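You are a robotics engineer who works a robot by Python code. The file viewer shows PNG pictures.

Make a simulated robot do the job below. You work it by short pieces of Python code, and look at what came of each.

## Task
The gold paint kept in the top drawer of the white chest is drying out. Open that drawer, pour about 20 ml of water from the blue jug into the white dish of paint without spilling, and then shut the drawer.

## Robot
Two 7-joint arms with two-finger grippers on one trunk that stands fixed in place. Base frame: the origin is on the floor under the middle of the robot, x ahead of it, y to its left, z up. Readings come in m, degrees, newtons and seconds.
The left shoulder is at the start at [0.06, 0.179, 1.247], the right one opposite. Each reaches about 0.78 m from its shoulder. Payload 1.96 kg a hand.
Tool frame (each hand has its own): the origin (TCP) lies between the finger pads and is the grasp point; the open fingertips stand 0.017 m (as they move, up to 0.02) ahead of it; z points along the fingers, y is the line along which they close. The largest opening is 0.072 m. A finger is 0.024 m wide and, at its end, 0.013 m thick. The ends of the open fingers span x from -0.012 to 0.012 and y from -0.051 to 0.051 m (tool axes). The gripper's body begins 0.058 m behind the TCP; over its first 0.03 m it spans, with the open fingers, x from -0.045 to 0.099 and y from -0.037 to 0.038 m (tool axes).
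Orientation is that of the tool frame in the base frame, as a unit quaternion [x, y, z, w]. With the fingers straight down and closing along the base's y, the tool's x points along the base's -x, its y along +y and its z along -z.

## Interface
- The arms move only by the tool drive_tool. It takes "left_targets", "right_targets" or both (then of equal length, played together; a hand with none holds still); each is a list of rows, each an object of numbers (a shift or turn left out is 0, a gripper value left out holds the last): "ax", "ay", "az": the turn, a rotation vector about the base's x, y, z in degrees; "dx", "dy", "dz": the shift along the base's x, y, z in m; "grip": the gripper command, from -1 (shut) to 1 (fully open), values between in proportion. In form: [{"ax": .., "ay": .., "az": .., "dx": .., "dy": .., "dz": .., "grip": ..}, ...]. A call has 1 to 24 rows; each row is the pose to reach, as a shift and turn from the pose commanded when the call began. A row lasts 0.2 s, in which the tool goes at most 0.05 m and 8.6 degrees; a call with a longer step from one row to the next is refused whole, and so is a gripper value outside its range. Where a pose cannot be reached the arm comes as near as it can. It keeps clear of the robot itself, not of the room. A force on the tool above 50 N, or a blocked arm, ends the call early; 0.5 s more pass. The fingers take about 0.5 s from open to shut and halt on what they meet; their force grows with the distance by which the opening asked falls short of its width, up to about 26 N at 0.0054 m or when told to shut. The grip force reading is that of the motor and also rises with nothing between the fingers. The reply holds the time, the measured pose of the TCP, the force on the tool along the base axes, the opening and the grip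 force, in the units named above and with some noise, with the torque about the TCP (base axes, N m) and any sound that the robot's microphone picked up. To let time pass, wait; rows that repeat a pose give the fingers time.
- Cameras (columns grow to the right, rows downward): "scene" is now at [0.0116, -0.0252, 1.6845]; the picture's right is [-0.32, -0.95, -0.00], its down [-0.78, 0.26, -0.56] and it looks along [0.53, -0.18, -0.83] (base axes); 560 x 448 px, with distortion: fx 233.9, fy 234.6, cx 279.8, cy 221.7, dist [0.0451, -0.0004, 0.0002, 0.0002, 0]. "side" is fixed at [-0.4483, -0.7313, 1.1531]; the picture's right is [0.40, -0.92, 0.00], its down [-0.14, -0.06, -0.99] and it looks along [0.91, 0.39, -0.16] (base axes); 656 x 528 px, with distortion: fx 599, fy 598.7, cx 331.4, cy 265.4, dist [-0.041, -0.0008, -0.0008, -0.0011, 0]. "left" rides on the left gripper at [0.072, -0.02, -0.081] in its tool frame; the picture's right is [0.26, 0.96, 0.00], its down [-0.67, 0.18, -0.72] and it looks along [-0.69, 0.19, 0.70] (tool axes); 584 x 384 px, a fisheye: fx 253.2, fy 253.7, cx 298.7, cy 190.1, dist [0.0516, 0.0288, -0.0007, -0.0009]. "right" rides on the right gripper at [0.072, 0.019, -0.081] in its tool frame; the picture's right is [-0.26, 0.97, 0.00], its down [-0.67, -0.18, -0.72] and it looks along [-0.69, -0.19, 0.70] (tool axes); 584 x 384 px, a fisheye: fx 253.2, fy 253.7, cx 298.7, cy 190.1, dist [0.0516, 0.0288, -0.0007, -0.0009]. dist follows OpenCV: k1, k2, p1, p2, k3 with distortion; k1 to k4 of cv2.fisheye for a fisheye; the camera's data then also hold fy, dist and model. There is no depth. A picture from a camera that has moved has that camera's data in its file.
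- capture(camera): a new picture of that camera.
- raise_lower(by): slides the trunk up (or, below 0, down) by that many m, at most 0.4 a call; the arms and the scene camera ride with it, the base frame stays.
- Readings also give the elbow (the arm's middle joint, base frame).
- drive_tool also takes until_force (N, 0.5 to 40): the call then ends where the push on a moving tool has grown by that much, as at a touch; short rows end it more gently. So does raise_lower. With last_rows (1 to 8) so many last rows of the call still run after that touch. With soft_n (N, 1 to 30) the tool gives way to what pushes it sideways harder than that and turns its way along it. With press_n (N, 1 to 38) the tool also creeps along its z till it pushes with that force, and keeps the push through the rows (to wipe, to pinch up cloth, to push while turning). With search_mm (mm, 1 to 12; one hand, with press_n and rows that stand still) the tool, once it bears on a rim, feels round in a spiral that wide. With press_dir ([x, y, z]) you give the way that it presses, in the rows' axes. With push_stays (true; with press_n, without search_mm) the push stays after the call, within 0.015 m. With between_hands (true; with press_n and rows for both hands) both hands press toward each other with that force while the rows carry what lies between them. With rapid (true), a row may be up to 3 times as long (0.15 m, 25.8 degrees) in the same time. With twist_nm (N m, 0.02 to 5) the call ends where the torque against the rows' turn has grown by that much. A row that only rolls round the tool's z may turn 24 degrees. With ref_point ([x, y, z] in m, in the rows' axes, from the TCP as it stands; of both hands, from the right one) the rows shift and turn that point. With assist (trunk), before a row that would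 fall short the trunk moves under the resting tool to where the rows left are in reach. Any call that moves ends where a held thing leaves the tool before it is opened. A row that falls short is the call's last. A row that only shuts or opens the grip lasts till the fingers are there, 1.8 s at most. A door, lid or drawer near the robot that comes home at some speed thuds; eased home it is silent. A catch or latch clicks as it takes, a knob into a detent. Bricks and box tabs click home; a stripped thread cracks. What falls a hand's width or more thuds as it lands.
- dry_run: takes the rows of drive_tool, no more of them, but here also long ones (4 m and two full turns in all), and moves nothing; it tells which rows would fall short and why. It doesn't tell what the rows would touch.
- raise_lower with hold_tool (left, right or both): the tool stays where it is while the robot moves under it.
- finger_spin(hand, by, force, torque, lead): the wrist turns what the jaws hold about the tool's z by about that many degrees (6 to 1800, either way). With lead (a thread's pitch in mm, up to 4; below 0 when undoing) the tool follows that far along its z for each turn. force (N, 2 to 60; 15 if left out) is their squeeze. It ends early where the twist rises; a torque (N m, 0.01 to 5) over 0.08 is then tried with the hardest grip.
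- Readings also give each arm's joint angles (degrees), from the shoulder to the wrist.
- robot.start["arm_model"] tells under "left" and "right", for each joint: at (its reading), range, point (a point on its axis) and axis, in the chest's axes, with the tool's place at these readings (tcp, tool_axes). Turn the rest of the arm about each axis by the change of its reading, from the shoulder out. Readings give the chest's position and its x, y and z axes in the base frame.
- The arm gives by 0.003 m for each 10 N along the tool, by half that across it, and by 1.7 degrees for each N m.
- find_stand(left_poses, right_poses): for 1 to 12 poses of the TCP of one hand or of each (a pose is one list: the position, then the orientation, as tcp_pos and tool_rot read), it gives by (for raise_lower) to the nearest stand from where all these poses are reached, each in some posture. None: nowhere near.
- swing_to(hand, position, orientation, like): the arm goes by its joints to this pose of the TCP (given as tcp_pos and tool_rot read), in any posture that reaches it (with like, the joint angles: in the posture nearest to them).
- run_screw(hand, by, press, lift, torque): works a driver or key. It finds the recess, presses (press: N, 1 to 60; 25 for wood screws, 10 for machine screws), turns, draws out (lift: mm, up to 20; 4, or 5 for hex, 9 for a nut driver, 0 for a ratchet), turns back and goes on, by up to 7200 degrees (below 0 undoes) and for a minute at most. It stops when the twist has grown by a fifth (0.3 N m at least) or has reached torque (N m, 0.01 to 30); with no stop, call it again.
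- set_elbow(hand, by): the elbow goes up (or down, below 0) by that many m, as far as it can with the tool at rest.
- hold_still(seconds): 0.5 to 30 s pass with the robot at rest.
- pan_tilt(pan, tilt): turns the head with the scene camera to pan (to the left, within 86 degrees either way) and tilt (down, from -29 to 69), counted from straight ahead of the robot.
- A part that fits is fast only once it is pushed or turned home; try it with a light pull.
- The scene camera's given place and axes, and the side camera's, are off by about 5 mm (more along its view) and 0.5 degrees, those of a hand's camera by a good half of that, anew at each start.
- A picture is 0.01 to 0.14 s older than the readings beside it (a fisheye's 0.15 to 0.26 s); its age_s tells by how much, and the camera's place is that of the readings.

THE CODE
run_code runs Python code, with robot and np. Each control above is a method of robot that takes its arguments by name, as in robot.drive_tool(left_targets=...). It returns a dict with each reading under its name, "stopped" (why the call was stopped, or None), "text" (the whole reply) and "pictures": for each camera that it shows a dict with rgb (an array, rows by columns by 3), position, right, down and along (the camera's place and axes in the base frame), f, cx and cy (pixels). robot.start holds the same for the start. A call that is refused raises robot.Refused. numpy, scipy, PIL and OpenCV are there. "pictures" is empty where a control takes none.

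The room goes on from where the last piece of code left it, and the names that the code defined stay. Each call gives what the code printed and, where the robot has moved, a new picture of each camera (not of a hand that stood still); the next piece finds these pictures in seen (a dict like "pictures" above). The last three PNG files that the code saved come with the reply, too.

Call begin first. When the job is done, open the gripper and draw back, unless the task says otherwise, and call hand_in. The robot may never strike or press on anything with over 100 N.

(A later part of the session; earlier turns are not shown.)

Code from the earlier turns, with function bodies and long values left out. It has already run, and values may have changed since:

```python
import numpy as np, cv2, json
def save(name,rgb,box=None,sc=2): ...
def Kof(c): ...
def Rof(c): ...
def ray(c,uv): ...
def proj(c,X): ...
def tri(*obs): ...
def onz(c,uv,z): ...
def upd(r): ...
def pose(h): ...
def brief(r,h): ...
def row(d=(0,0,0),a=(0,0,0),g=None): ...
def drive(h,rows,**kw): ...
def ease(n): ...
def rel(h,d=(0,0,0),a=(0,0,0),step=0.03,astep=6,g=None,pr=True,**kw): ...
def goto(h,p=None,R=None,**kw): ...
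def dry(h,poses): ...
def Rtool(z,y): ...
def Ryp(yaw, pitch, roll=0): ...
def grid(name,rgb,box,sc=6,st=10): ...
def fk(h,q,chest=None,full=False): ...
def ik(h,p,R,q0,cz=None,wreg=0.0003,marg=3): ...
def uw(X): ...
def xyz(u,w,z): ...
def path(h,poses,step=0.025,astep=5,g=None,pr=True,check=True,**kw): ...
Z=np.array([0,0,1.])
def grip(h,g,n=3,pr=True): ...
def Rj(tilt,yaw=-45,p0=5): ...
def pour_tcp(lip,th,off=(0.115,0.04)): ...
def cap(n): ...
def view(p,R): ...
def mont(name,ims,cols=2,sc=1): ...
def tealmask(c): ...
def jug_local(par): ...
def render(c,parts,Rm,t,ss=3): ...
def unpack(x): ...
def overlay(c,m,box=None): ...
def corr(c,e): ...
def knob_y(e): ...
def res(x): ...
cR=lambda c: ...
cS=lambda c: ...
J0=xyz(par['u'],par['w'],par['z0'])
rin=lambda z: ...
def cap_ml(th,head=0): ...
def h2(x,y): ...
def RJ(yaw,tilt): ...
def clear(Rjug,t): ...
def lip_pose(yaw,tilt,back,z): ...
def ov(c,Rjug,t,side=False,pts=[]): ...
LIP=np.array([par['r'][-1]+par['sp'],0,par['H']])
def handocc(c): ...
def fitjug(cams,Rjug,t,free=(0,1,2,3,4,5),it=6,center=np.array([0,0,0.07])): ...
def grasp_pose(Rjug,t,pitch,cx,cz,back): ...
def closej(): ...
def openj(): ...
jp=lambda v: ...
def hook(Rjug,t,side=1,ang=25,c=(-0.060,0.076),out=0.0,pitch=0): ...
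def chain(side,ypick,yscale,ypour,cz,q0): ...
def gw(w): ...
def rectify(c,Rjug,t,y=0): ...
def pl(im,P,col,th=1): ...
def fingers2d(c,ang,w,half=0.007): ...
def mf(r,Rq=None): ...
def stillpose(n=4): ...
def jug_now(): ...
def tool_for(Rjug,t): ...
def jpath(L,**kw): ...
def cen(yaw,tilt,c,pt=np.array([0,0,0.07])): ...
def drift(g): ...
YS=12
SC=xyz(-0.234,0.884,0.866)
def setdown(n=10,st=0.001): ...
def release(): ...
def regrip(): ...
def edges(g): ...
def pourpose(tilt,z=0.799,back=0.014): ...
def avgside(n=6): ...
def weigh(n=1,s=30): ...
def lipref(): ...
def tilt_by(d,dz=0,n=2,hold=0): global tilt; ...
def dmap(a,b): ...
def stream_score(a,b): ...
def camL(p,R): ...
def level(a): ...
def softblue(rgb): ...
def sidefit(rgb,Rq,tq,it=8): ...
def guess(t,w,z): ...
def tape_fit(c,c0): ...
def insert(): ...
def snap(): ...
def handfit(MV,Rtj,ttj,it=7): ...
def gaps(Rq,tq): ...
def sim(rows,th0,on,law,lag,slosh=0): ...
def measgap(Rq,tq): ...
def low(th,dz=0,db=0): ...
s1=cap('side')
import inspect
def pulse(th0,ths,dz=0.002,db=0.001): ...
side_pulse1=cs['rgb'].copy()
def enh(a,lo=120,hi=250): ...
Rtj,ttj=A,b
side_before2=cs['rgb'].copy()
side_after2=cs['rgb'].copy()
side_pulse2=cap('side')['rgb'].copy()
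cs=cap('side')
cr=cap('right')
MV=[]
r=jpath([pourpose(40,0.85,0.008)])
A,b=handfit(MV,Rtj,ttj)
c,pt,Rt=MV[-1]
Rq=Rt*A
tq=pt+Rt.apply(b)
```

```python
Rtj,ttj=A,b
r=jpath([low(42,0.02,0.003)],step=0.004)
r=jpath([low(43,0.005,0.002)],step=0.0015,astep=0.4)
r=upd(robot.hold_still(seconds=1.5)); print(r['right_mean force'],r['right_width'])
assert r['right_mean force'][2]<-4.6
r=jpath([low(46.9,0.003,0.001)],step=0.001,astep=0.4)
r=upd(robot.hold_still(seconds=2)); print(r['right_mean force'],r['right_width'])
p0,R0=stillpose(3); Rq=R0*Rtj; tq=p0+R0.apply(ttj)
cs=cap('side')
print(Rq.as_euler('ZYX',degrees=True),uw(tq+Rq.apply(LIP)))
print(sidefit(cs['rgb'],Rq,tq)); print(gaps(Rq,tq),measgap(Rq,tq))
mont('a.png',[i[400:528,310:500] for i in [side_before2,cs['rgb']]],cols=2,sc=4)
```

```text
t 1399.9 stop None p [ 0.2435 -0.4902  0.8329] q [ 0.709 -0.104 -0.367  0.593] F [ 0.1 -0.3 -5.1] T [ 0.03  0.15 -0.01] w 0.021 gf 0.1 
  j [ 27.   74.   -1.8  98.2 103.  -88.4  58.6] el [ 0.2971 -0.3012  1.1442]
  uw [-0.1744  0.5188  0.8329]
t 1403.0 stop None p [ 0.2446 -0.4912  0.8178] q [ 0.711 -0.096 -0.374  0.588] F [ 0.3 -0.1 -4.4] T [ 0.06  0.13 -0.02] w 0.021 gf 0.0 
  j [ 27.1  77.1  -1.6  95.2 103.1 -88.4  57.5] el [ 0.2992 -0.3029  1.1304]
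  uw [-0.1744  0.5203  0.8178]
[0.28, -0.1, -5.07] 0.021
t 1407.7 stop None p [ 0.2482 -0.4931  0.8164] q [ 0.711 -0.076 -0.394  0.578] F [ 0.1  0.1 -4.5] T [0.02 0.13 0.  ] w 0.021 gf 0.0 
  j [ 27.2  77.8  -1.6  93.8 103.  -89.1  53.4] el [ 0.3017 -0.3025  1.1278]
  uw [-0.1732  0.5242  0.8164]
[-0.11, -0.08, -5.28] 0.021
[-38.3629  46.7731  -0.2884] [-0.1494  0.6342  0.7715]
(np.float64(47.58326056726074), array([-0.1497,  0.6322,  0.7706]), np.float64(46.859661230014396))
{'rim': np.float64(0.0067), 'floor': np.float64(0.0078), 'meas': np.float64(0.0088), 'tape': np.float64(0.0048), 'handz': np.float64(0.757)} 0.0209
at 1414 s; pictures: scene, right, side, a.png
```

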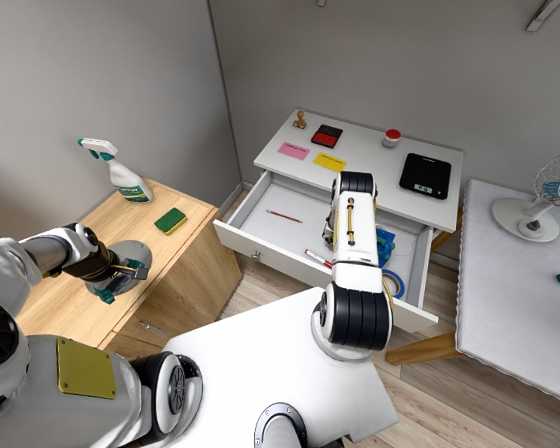

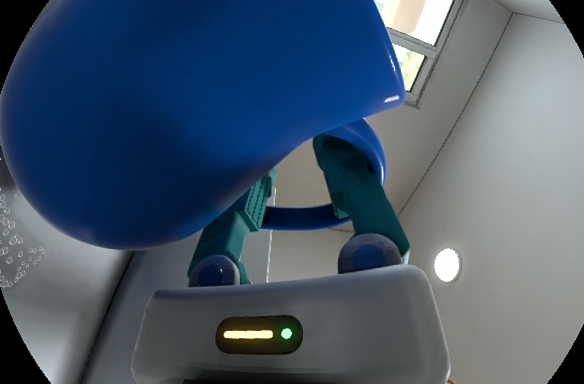

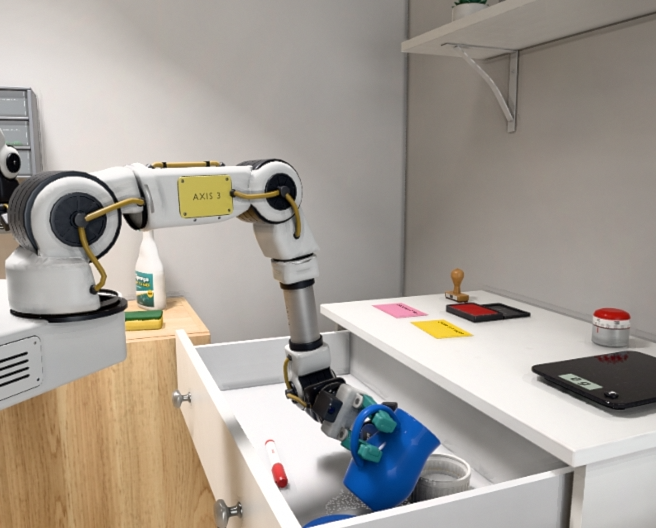

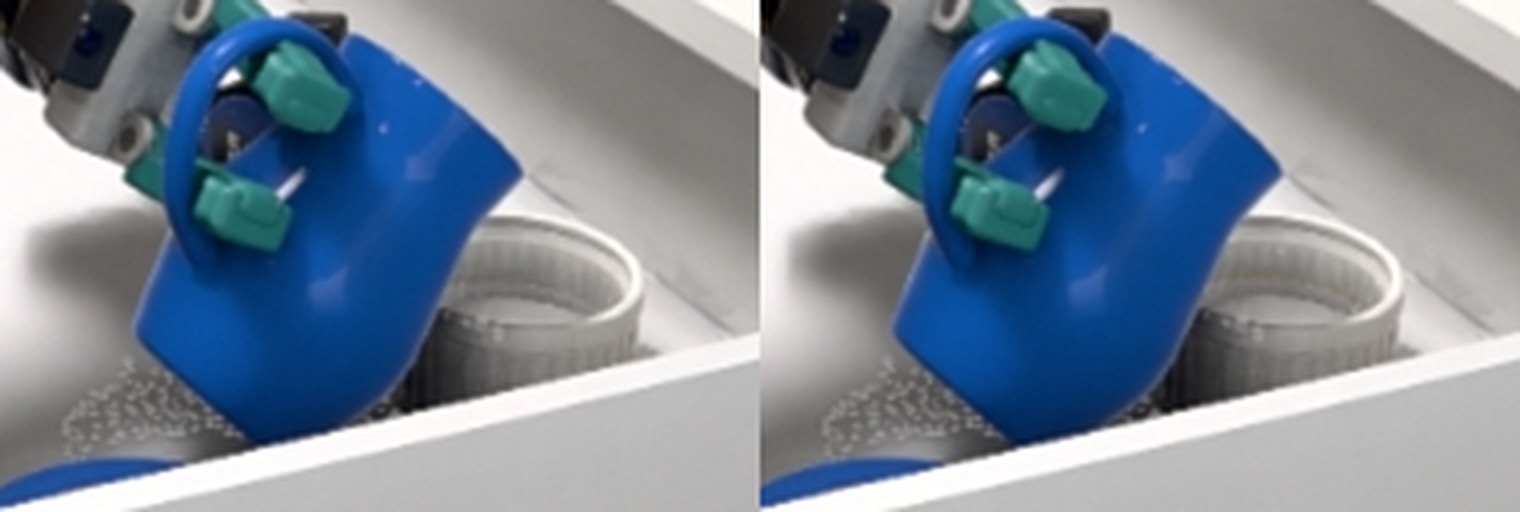

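```python
p0,R0=tool_for(*low(46.9,0.003,0.001)); p1,R1_=tool_for(*low(47.9,0.003,0.001))
r=drive('right',[row((p1-p0)*k,(R1_*R0.inv()).as_rotvec(degrees=True)*k) for k in (.2,.4,.6,.8,1,1,1)])
r=upd(robot.hold_still(seconds=1.0)); print(r['right_mean force'])
r=pulse(47.9,[56.4,56.55,56.55,48.05,43.5],dz=0.003)
r2=upd(robot.hold_still(seconds=2)); print(r2['right_mean force'],r2['right_width'])
cs=cap('side'); side_after3=cs['rgb'].copy()
mont('a.png',[i[400:528,310:500] for i in [side_after2,side_after3]],cols=2,sc=4)
```

```text
[-0.08, 0.2, -5.24]
t 1420.4 stop None p [ 0.2468 -0.4913  0.8155] q [ 0.709 -0.094 -0.373  0.591] F [ 1.  -0.6 -5.5] T [0.01 0.14 0.03] w 0.021 gf 0.1 
  j [ 26.9  77.7  -1.8  94.4 102.9 -88.6  57.2] el [ 0.2971 -0.3016  1.1279]
dt 1.800000000000182
[0.14, 0.09, -5.25] 0.021
at 1424 s; pictures: scene, right, side, a.png
```

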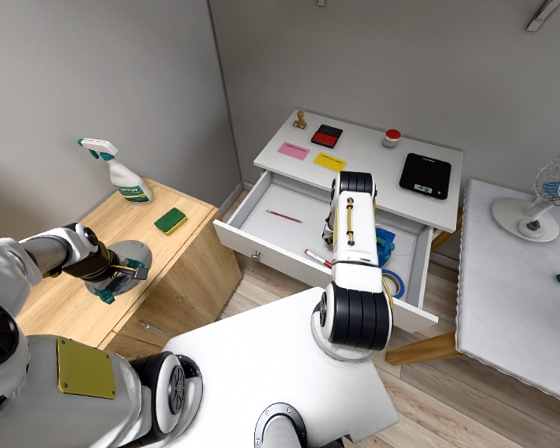

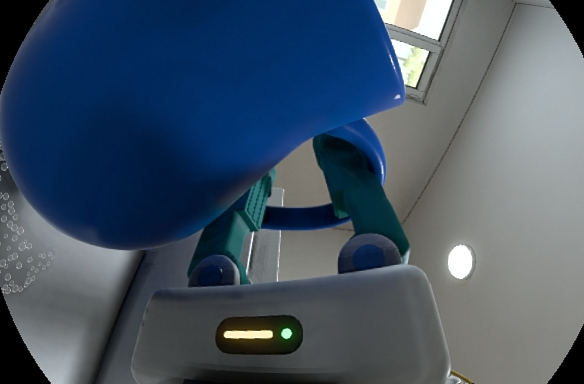

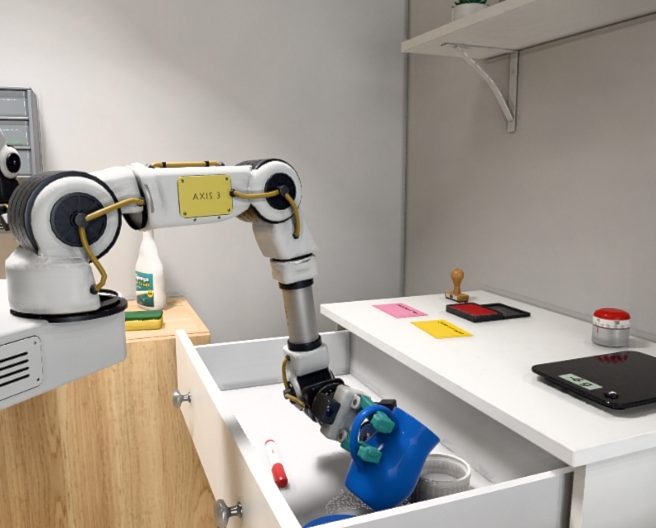

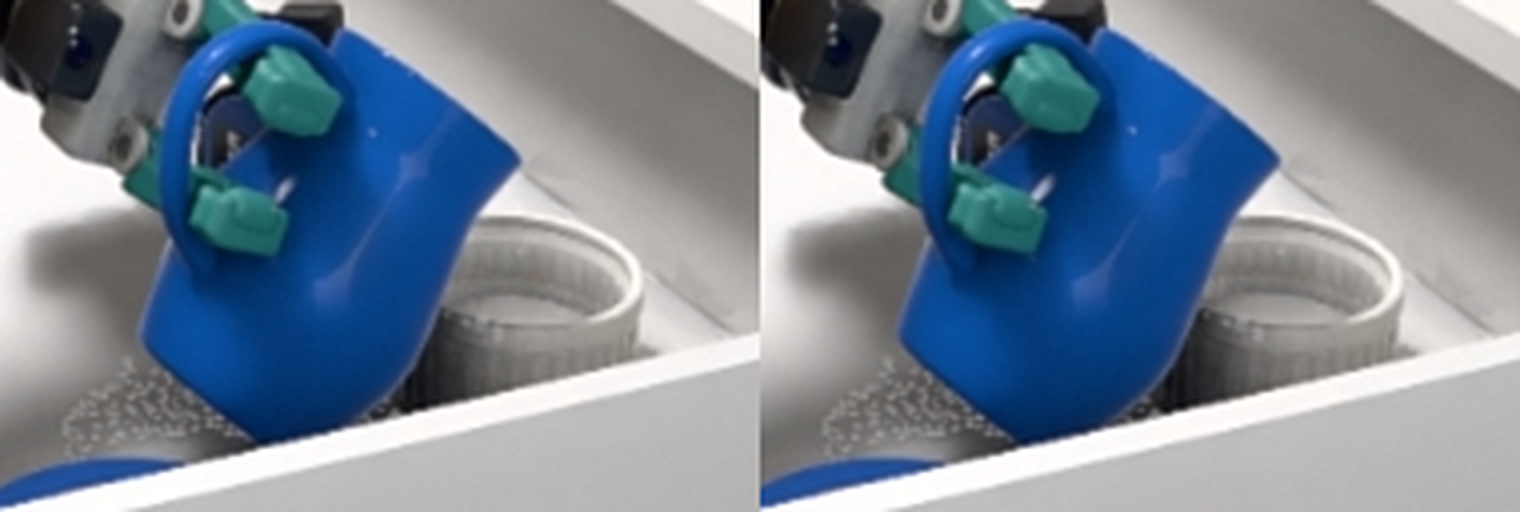

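```python
r=jpath([low(42,0.02,0.002),pourpose(40,0.835,0.008),pourpose(28,0.87),pourpose(15,0.92,0.02),pourpose(4,0.99,0.025)])
assert r is not None and not r['stopped']
side_pulse3=cap('side')['rgb'].copy()
mont('a.png',[i[440:528,310:490] for i in [side_pulse2,side_pulse3]],cols=1,sc=6)
r=jpath([(RJ(-25,0),xyz(-0.15,0.62,0.897)),(RJ(0,0),xyz(-0.18,0.74,0.897)),(RJ(YS,0),SC+Z*0.03),(RJ(YS,0),SC+Z*0.007)])
assert r is not None and not r['stopped']
jpath([(RJ(YS,0),SC+Z*0.003)],step=0.001)
setdown(12); release()
cr=cap('right'); save('b.png',cr['rgb'][250:384,0:200],sc=3)
```

```text
t 1433.8 stop None p [ 0.2295 -0.4777  0.9467] q [ 0.649 -0.324 -0.142  0.674] F [-0.3  1.2 -5.8] T [0.13 0.23 0.03] w 0.021 gf 0.2 
  j [ 24.2  48.3  -3.9 119.9 102.6 -86.7  92.6] el [ 0.2637 -0.2736  1.2526]
  uw [-0.1755  0.5001  0.9467]
t 1451.3 stop None p [ 0.4007 -0.8158  0.9497] q [ 0.719 -0.047  0.179  0.67 ] F [ 0.3 -0.2 -5. ] T [-0.1   0.28 -0.03] w 0.021 gf 0.0 
  j [ 48.6  80.6 -17.2  47.3  46.3 -36.1  88.4] el [ 0.2343 -0.3876  1.1127]
  uw [-0.2935  0.8602  0.9497]
t 1453.4 stop None p [ 0.403  -0.813   0.9457] q [ 0.723 -0.045  0.177  0.667] F [ 0.9 -0.1 -5.1] T [-0.13  0.28  0.03] w 0.021 gf 0.0 
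  j [ 48.4  80.7 -17.   47.7  46.5 -36.2  88. ] el [ 0.2343 -0.3924  1.1132]
  uw [-0.2899  0.8598  0.9457]
   0 [ 0.12 -0.42 -5.01] [-0.2346  0.8837  0.8673]
   1 [-0.11  0.16 -5.19] [-0.2332  0.8845  0.8675]
   2 [ 0.15 -0.24 -4.84] [-0.2326  0.8858  0.8649]
   3 [-0.42 -0.17 -3.6 ] [-0.234   0.8847  0.8642]
   4 [-0.56 -0.71  0.55] [-0.2336  0.8849  0.8642]
free? [0.09, -0.07, -0.09] 0.01
at 1466 s; pictures: scene, right, side, a.png, b.png
```

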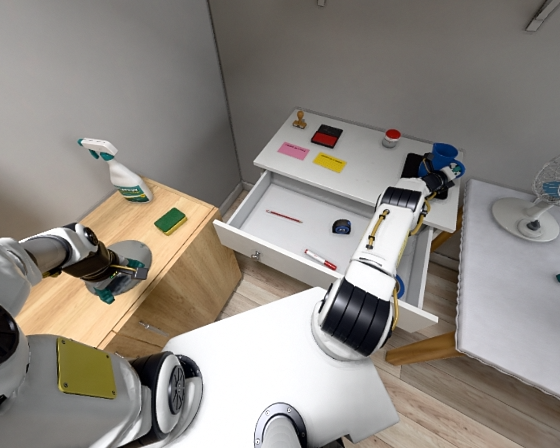

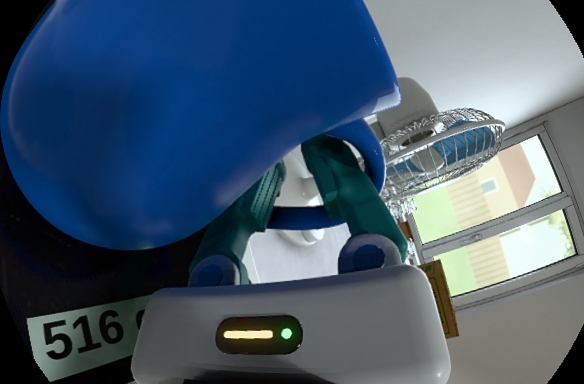

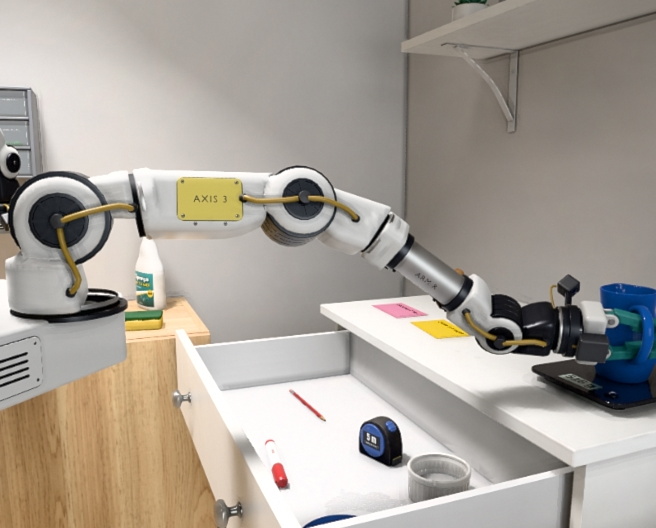

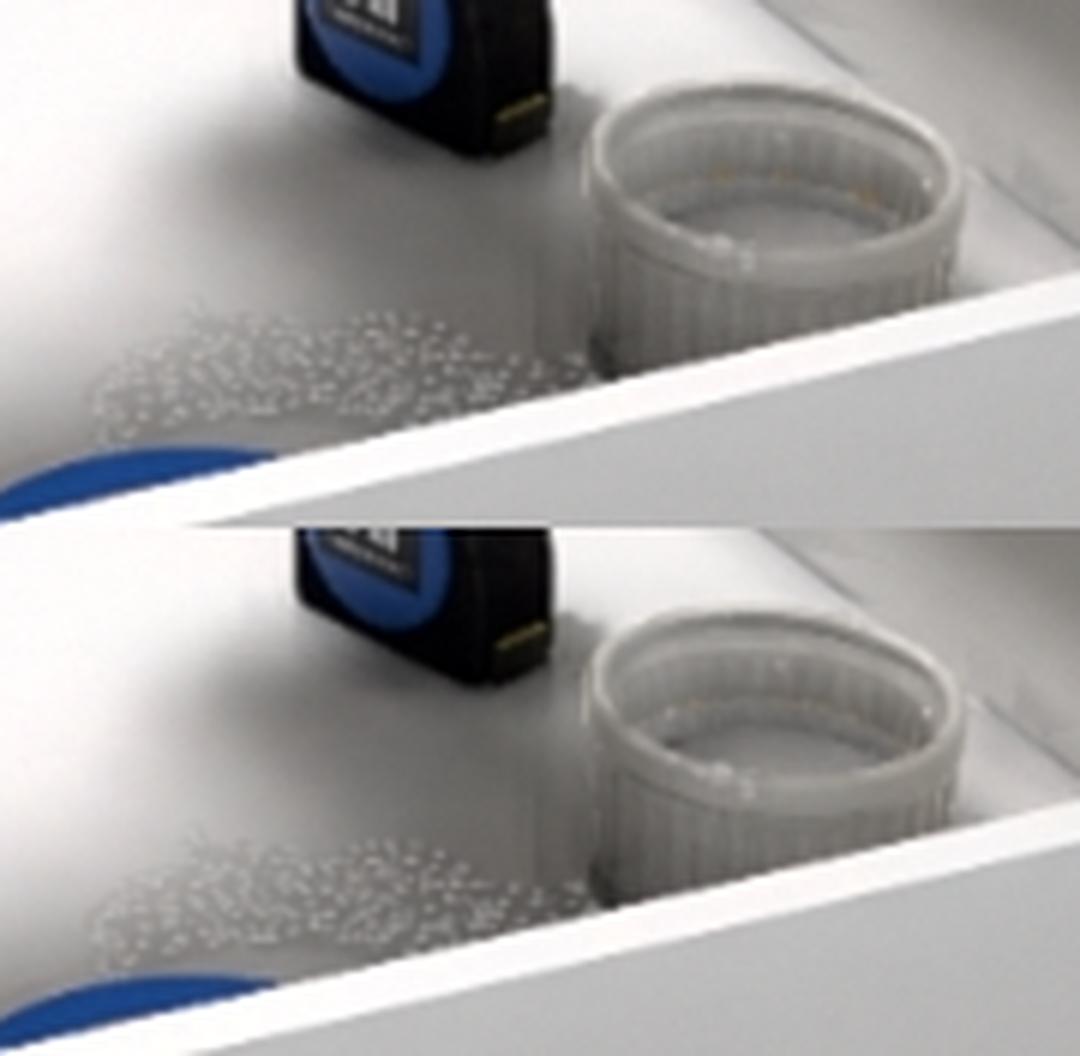

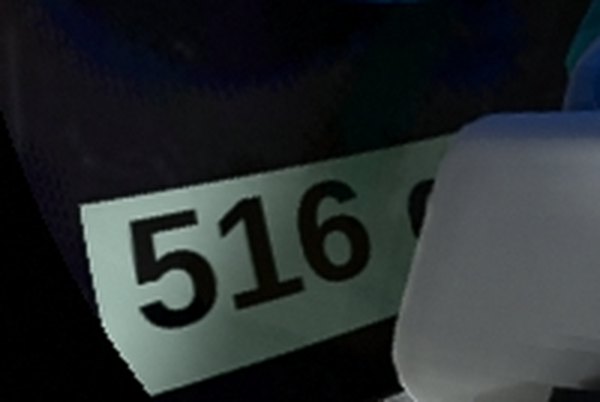

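```python
regrip()
r=drive('right',[row(Z*0.001*i) for i in range(1,15)]); brief(r,'right')
r=upd(robot.hold_still(seconds=2)); print(r['right_mean force'],r['right_width'])
assert r['right_mean force'][2]<-4.5 and r['right_width']>0.018
r=jpath([(RJ(YS,0),SC+Z*0.03)])
print(uw(J0))
for y in (-10,-15,-20,-25,-30,-35,-40):
    L_=[(RJ(0,0),xyz(-0.17,0.80,0.897)),(RJ(y/2,0),xyz(-0.10,0.81,0.897)),(RJ(y,0),J0+Z*0.03),(RJ(y,0),J0)]
    P_=[tool_for(*x) for x in L_]; p,R=P_[-1]; P_.append((p+RJ(y,0).apply([0,0.05,0.003]),R))
    print(y,uw(p)); dry('right',P_)
```

```text
0.014 0.014 [-0.11, 0.14, -0.18] None
   0.0175 0.0172 [0.13, 0.17, 0.05] None
   0.021 0.0199 [-0.91, 0.88, 0.92] None
   0.0245 0.02 [-0.86, -0.25, -0.81] None
   0.0285 0.0204 [1.85, -1.68, 2.12] None
t 1488.7 stop None p [ 0.4015 -0.8135  0.9529] q [ 0.723 -0.044  0.181  0.665] F [ 0.2  0.2 -5.6] T [-0.13  0.26  0.03] w 0.0204 gf 0.0 
  j [ 48.4  78.9 -16.9  49.5  45.3 -35.9  88.9] el [ 0.2335 -0.3899  1.1219]
[0.0, -0.05, -5.21] 0.0204
t 1493.1 stop None p [ 0.4013 -0.8138  0.9742] q [ 0.722 -0.044  0.18   0.666] F [ 0.2  0.  -5. ] T [-0.1   0.29  0.  ] w 0.0204 gf 0.0 
  j [ 48.1  75.5 -17.   52.1  45.  -35.1  88.6] el [ 0.2333 -0.3845  1.1404]
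  uw [-0.2917  0.8592  0.9742]
[-0.0543  0.8485  0.847 ]
-10 [-0.0986  0.8037  0.9233]
every row is in reach
-15 [-0.0945  0.8     0.9233]
every row is in reach
-20 [-0.0901  0.7967  0.9233]
right hand would fall short: row 3, 4, 5 (row 3: the arm is stretched; short by 0.004 m and 1.0 degrees; the last pose is in reach with the trunk moved by -0.05 m; with assist the robot looks for a place from which the rows are in reach)
-25 [-0.0855  0.7938  0.9233]
right hand would fall short: row 3, 4, 5 (row 3: the arm is stretched; short by 0.014 m and 3.0 degrees; the last pose is in reach with the trunk moved by -0.15 m; with assist the robot looks for a place from which the rows are in reach)
-30 [-0.0806  0.7913  0.9233]
right hand would fall short: row 3, 4, 5 (row 3: the arm is stretched; short by 0.023 m and 5.0 degrees; no clear posture reaches the last pose from here; it does with the tool turned by [11.0, -8.0, 27.0] degrees about the base axes; with assist the robot looks for a place from which the rows are in reach)
-35 [-0.0755  0.7892  0.9233]
right hand would fall short: row 3, 4, 5 (row 3: the arm is stretched; short by 0.033 m and 8.0 degrees; no clear posture reaches the last pose from here; with assist the robot looks for a place from which the rows are in reach)
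-40 [-0.0703  0.7876  0.9233]
right hand would fall short: row 3, 4, 5 (row 3: the arm is stretched; short by 0.043 m and 12.0 degrees; no clear posture reaches the last pose from here; with assist the robot looks for a place from which the rows are in reach)
at 1497 s; pictures: scene, right, side
```

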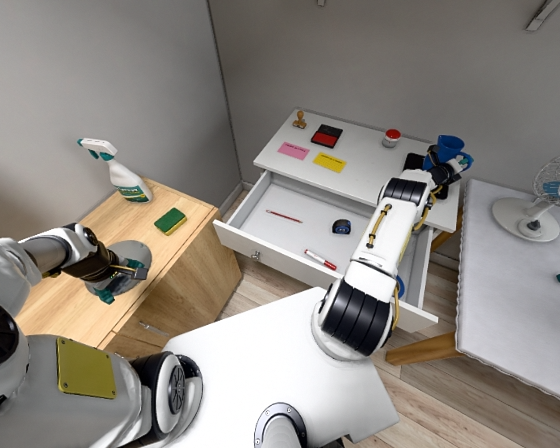

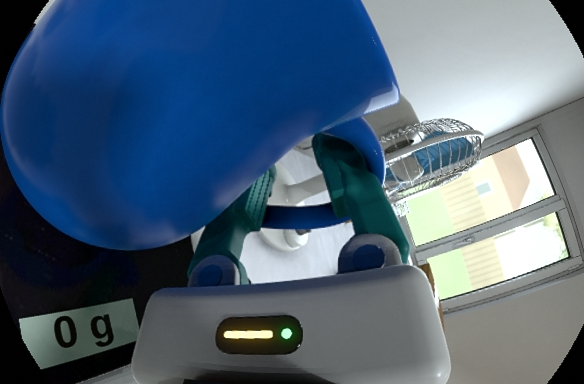

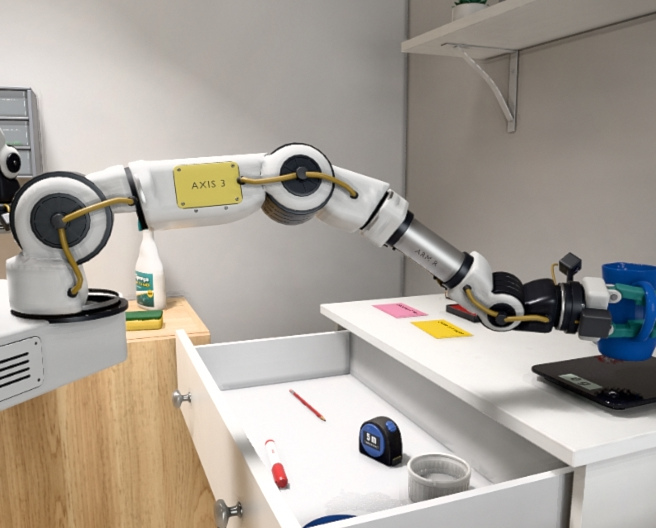

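```python
dv=np.array([-0.9,0.43,0])
for y,o in ((-22,0.014),(-23,0.016),(-24,0.018),(-25,0.018),(-26,0.02),(-28,0.024)):
    Jf=J0+dv*o
    L_=[(RJ(0,0),xyz(-0.17,0.80,0.897)),(RJ(y/2,0),xyz(-0.10,0.80,0.897)),(RJ(y,0),Jf+Z*0.035),(RJ(y,0),Jf-Z*0.004)]
    P_=[tool_for(*x) for x in L_]; p,R=P_[-1]; P_.append((p+RJ(y,0).apply([0,0.05,0.003]),R))
    print(y,o,uw(Jf),uw(p)); dry('right',P_)
    # hand extent
    B_=np.array([[x,y_,z] for x in (-0.045,0.099) for y_ in (-0.038,0.038) for z in (-0.058,-0.115)]+[[x,y_,-0.24] for x in (-0.045,0.045) for y_ in (-0.045,0.045)])
    Q=np.array([uw(v) for v in R.apply(B_)+p]); print('   hand u',Q[:,0].min(),Q[:,0].max(),'w',Q[:,1].min(),Q[:,1].max(),'z',Q[:,2].min())
# where are the other things on the top
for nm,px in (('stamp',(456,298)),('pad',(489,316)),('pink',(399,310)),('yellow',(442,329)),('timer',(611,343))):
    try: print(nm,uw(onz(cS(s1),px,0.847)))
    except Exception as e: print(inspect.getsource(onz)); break
```

```text
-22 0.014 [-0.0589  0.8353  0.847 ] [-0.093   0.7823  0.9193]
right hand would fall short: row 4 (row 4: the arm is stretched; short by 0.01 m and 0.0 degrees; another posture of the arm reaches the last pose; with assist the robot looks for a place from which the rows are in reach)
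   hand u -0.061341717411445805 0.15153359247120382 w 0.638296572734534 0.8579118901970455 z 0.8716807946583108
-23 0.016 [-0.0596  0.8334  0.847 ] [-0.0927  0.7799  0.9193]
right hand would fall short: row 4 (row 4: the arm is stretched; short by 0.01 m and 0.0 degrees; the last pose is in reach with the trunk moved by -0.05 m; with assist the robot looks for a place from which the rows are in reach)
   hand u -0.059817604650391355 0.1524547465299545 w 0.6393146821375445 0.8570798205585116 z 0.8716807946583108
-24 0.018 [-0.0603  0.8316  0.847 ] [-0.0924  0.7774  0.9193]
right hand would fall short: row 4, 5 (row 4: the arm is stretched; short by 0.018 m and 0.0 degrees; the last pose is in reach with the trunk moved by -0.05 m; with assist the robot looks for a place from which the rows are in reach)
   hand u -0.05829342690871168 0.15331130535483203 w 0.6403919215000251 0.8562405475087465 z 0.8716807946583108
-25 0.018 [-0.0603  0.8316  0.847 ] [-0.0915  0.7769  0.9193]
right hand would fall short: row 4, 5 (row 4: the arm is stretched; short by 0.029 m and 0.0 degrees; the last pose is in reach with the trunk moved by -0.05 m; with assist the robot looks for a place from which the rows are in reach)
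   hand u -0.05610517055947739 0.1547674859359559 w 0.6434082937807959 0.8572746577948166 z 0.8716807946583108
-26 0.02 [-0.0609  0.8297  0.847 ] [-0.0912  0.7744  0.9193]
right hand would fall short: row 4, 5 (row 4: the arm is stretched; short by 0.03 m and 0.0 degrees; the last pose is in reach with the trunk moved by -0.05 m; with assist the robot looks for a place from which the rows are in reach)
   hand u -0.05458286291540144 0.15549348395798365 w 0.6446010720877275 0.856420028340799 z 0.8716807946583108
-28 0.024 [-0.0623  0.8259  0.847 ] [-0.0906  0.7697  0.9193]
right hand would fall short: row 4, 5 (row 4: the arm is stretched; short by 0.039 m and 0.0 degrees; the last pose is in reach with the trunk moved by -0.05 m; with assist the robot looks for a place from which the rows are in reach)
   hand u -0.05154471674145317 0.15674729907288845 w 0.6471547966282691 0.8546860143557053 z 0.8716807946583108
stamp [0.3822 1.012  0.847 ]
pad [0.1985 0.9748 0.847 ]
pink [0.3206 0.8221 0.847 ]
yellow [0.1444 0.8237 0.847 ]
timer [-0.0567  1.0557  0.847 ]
at 1501 s; pictures: scene, side
```

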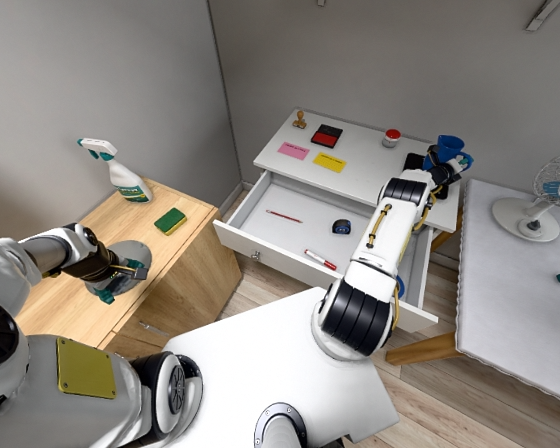

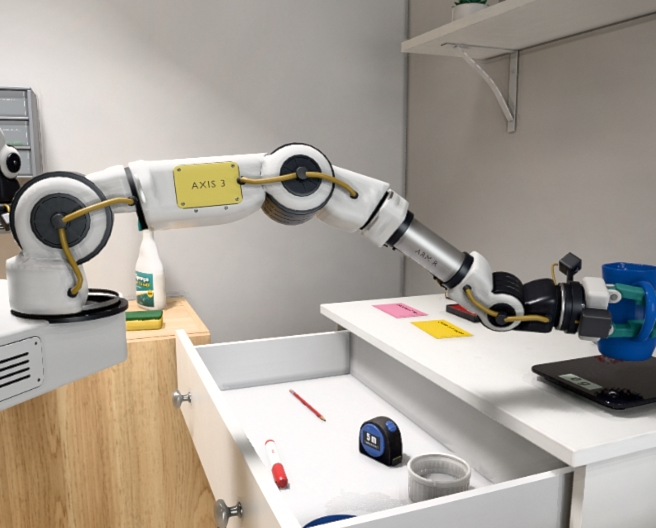

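```python
r=jpath([(RJ(5,0),xyz(-0.19,0.82,0.90)),(RJ(-5,0),xyz(-0.12,0.78,0.90))])
r=upd(robot.raise_lower(by=-0.06,hold_tool='right')); brief(r,'right'); print(r['chest position'],r['left_tcp_pos'])
for y,o in ((-22,0.008),(-24,0.012),(-25,0.014),(-26,0.016),(-27,0.018),(-28,0.02)):
    Jf=J0+dv*o
    L_=[(RJ(y/2,0),xyz(-0.09,0.80,0.897)),(RJ(y,0),Jf+Z*0.035),(RJ(y,0),Jf-Z*0.008)]
    P_=[tool_for(*x) for x in L_]; p,R=P_[-1]; P_.append((p+RJ(y,0).apply([0,0.05,0.003]),R))
    print(y,o,uw(Jf),uw(p)); dry('right',P_)
```

```text
t 1510.6 stop None p [ 0.4042 -0.6403  0.9751] q [ 0.706 -0.151  0.074  0.688] F [ 0.  -0.9 -6.3] T [-0.01  0.28  0.03] w 0.0204 gf 0.1 
  j [ 28.8  57.7 -11.2  87.8  71.3 -64.7  79.4] el [ 0.2719 -0.3017  1.2196]
  uw [-0.1669  0.7386  0.9751]
t 1512.6 stop None p [ 0.4043 -0.6408  0.9756] q [ 0.706 -0.151  0.074  0.688] F [-0.6  0.5 -5.3] T [-0.01  0.34 -0.01] w 0.0204 gf 0.0 
  j [ 28.3  48.6 -11.7  91.3  72.4 -62.7  73.7] el [ 0.2557 -0.2943  1.1979]
[0.0023, -0.0016, 1.0451] [0.3291, 0.271, 0.9251]
-22 0.008 [-0.0569  0.841   0.847 ] [-0.091   0.788   0.9153]
every row is in reach
-24 0.012 [-0.0583  0.8372  0.847 ] [-0.0904  0.7831  0.9153]
every row is in reach
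-25 0.014 [-0.0589  0.8353  0.847 ] [-0.0901  0.7806  0.9153]
every row is in reach
-26 0.016 [-0.0596  0.8334  0.847 ] [-0.0898  0.7782  0.9153]
every row is in reach
-27 0.018 [-0.0603  0.8316  0.847 ] [-0.0895  0.7758  0.9153]
every row is in reach
-28 0.02 [-0.0609  0.8297  0.847 ] [-0.0892  0.7734  0.9153]
every row is in reach
at 1515 s; pictures: scene, right, left, side
```

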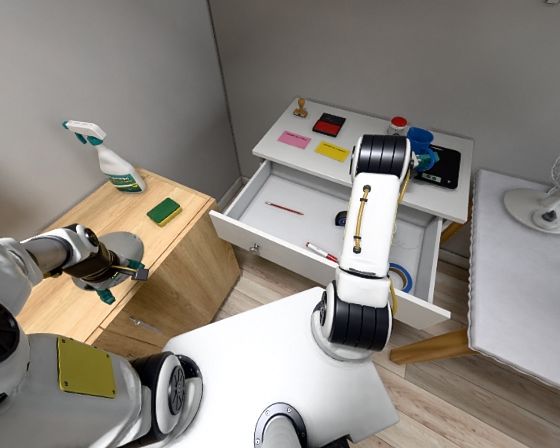

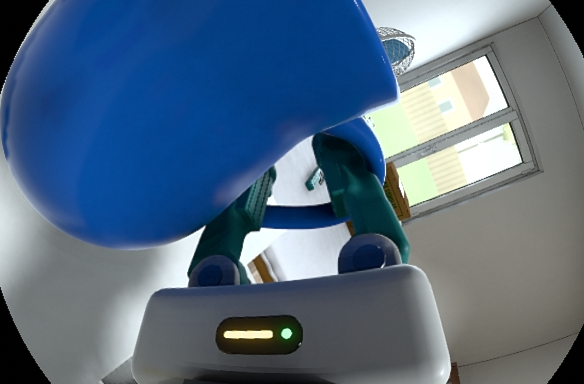

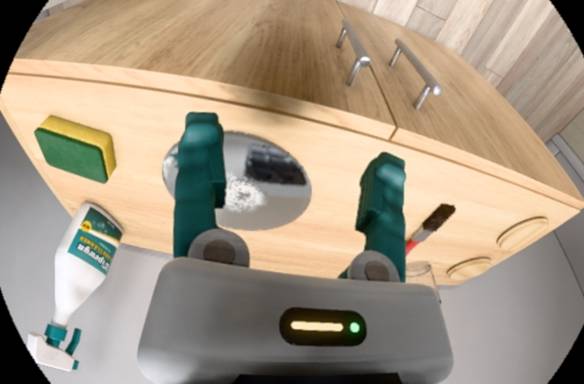

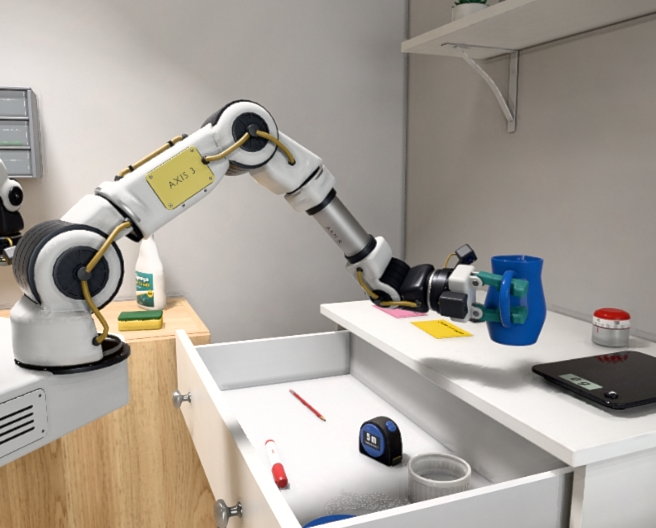

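```python
YF=-26; Jf=J0+dv*0.016
r=jpath([(RJ(YF/2,0),xyz(-0.09,0.80,0.897)),(RJ(YF,0),Jf+Z*0.035),(RJ(YF,0),Jf+Z*0.012)],step=0.004,astep=1)
Rq,tq=jug_now(); print(Rq.as_euler('ZYX',degrees=True),uw(tq))
cs=cap('side'); save('a.png',ov(cs,Rq,tq,True),box=(300,200,640,420),sc=4)
```

```text
t 1525.1 stop None p [ 0.4872 -0.6135  0.9361] q [ 0.668 -0.278 -0.042  0.689] F [ 0.1 -0.1 -4.8] T [0.08 0.25 0.  ] w 0.0204 gf 0.1 
  j [ 26.7  83.3  -3.6  30.7  95.3 -86.4  43.1] el [ 0.3019 -0.3037  1.044 ]
  uw [-0.0893  0.7783  0.9361]
[-25.6417  -0.5032   0.0698] [-0.0584  0.8339  0.8603]
at 1526 s; pictures: scene, right, side, a.png
```

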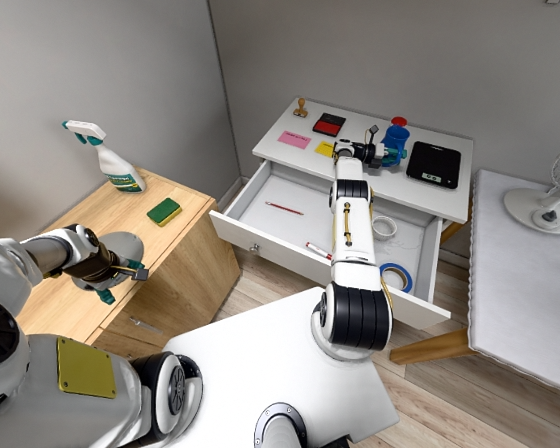

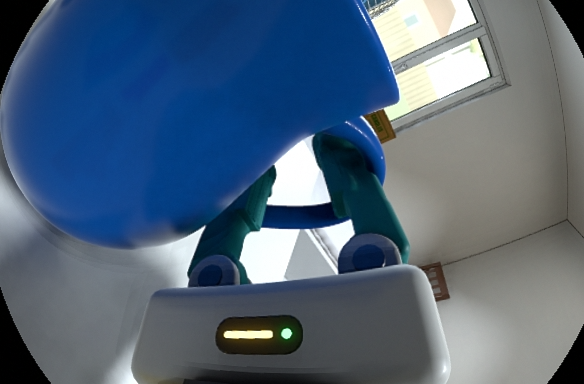

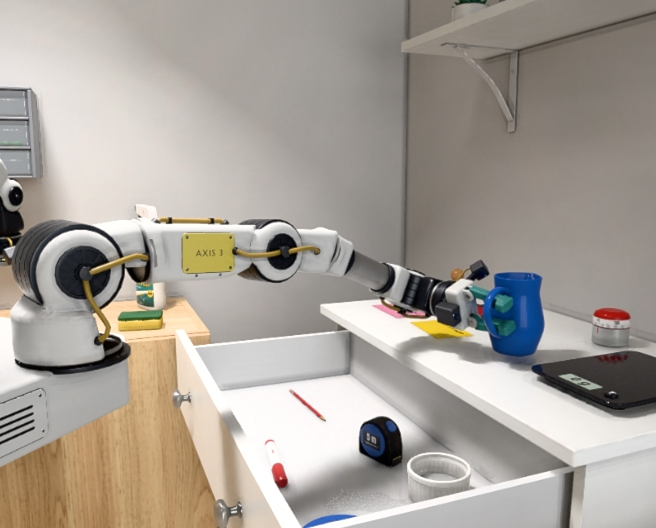

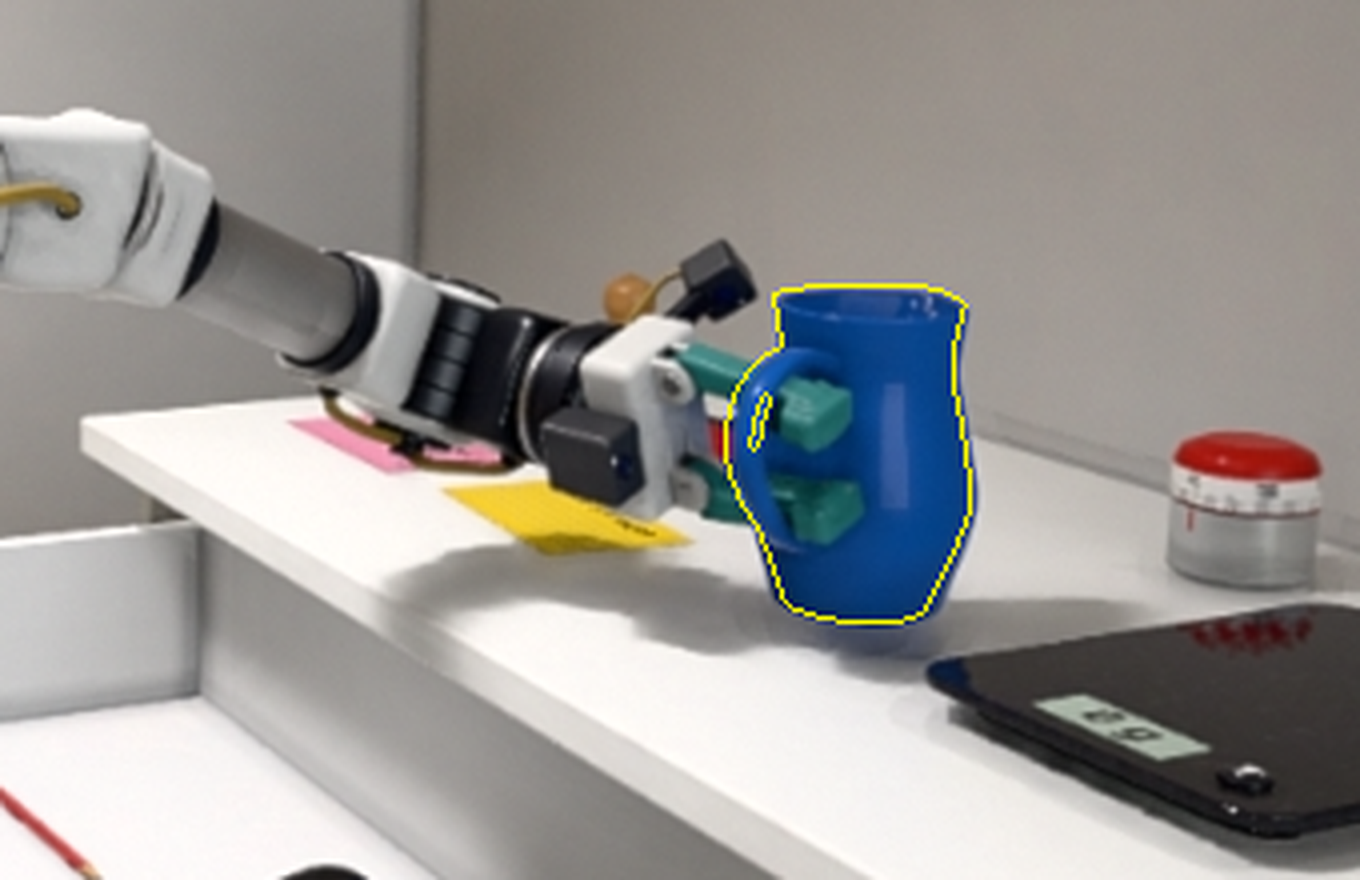

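```python
r=jpath([(RJ(YF,0),Jf+Z*0.005)],step=0.001)
setdown(14); release()
p0,R0=stillpose(3); RJf=R0*Rtj; tJf=p0+R0.apply(ttj); print(RJf.as_euler('ZYX',degrees=True),uw(tJf))
cs=cap('side'); save('a.png',ov(cs,RJf,tJf,True),box=(400,240,600,380),sc=5)
```

```text
t 1530.2 stop None p [ 0.4867 -0.6141  0.9282] q [ 0.668 -0.276 -0.05   0.689] F [-0.7  0.6 -5. ] T [ 0.11  0.28 -0.02] w 0.0204 gf 0.0 
  j [ 26.9  86.4  -3.4  26.4  95.4 -87.1  41.1] el [ 0.3009 -0.3017  1.0286]
  uw [-0.0901  0.7784  0.9282]
   0 [-0.09 -0.06 -5.33] [-0.0608  0.8339  0.8509]
   1 [ 0.03 -0.05 -5.25] [-0.0601  0.8338  0.8491]
   2 [-0.32  0.16 -5.07] [-0.0614  0.8327  0.8479]
   3 [-0.16 -0.04 -3.62] [-0.0606  0.8343  0.8488]
   4 [ 0.48 -0.43 -3.06] [-0.061   0.8343  0.8486]
   5 [ 0.69 -0.97 -0.4 ] [-0.0609  0.8336  0.848 ]
free? [-0.03, -0.05, -0.26] 0.0087
[-26.3823  -0.2511   0.1407] [-0.0612  0.8336  0.8473]
at 1546 s; pictures: scene, right, side, a.png
```

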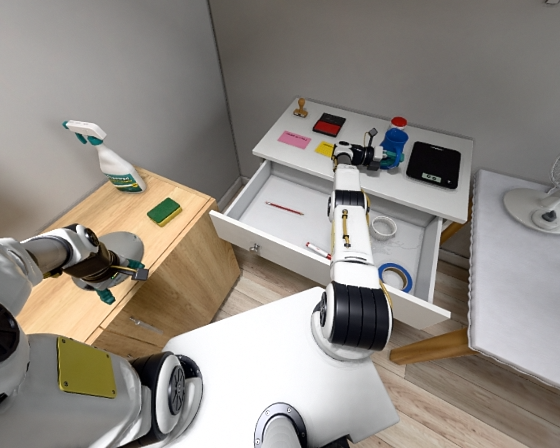

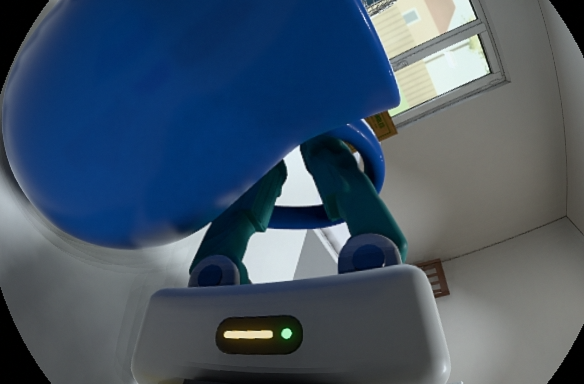

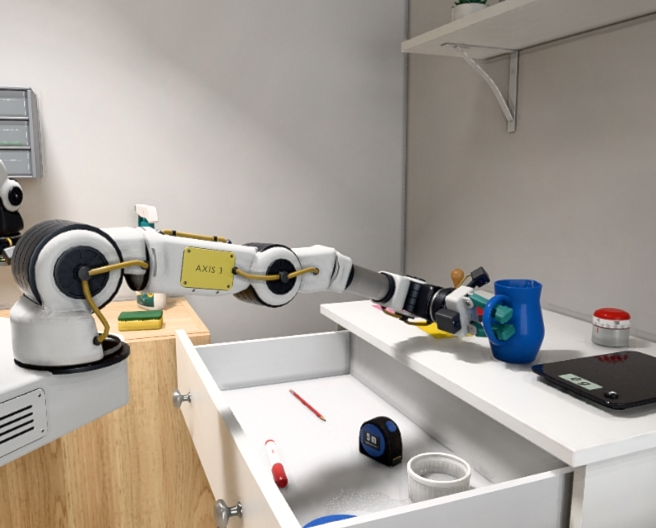

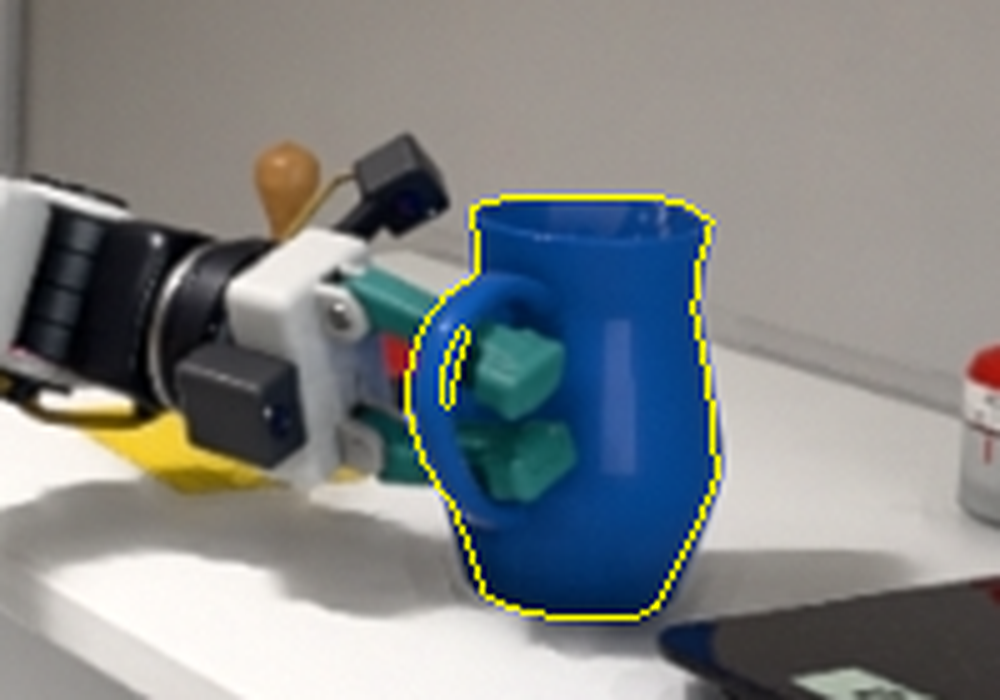

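```python
RJu=RJ(RJf.as_euler('ZYX',degrees=True)[0],0)
v=RJu.inv().apply(p0-tJf); print('tcp in jug',v,'tool z in jug',RJu.inv().apply(R0.apply([0,0,1])))
r=drive('right',[row(g=-1)]*4)
d=RJu.apply([-0.001,0,0.0035]); r=drive('right',[row(d*k) for k in (.5,1,1,1,1,1)]); print(r['right_mean force'],r['right_width'])
d=RJu.apply([0,0.005,0])
for i in range(10):
    r=drive('right',[row(d*k) for k in (.33,.66,1,1,1,1,1)]); F=np.array(r['right_mean force']); print(i,RJu.inv().apply(F),RJu.inv().apply(pose('right')[0]-tJf),r['stopped'])
    if np.linalg.norm(F)>1.0 or r['stopped']: break
cs=cap('side'); save('a.png',ov(cs,RJf,tJf,True),box=(400,240,600,380),sc=5)
```

```text
tcp in jug [-0.0624 -0.0108  0.0761] tool z in jug [-0.0079 -0.9988 -0.0482]
[-0.34, 0.07, 0.04] 0.0001
0 [ 0.1434  0.0935 -0.08  ] [-0.0621 -0.0049  0.0797] None
1 [0.2241 0.1558 0.17  ] [-0.0623 -0.0004  0.0811] None
2 [-0.2009  0.1124  0.    ] [-0.0636  0.0052  0.079 ] None
3 [-0.1699  0.005  -0.13  ] [-0.0627  0.0097  0.078 ] None
4 [-0.0044  0.0313 -0.19  ] [-0.063   0.0146  0.0788] None
5 [-0.1796 -0.223  -0.24  ] [-0.0647  0.02    0.0798] None
6 [0.1754 0.3214 0.06  ] [-0.0629  0.0254  0.0797] None
7 [0.0004 0.1342 0.05  ] [-0.0634  0.0304  0.0788] None
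8 [-0.2094  0.2422 -0.24  ] [-0.0647  0.0341  0.0798] None
9 [-0.0009 -0.2907  0.    ] [-0.0625  0.0395  0.0789] None
at 1564 s; pictures: scene, right, side, a.png
```

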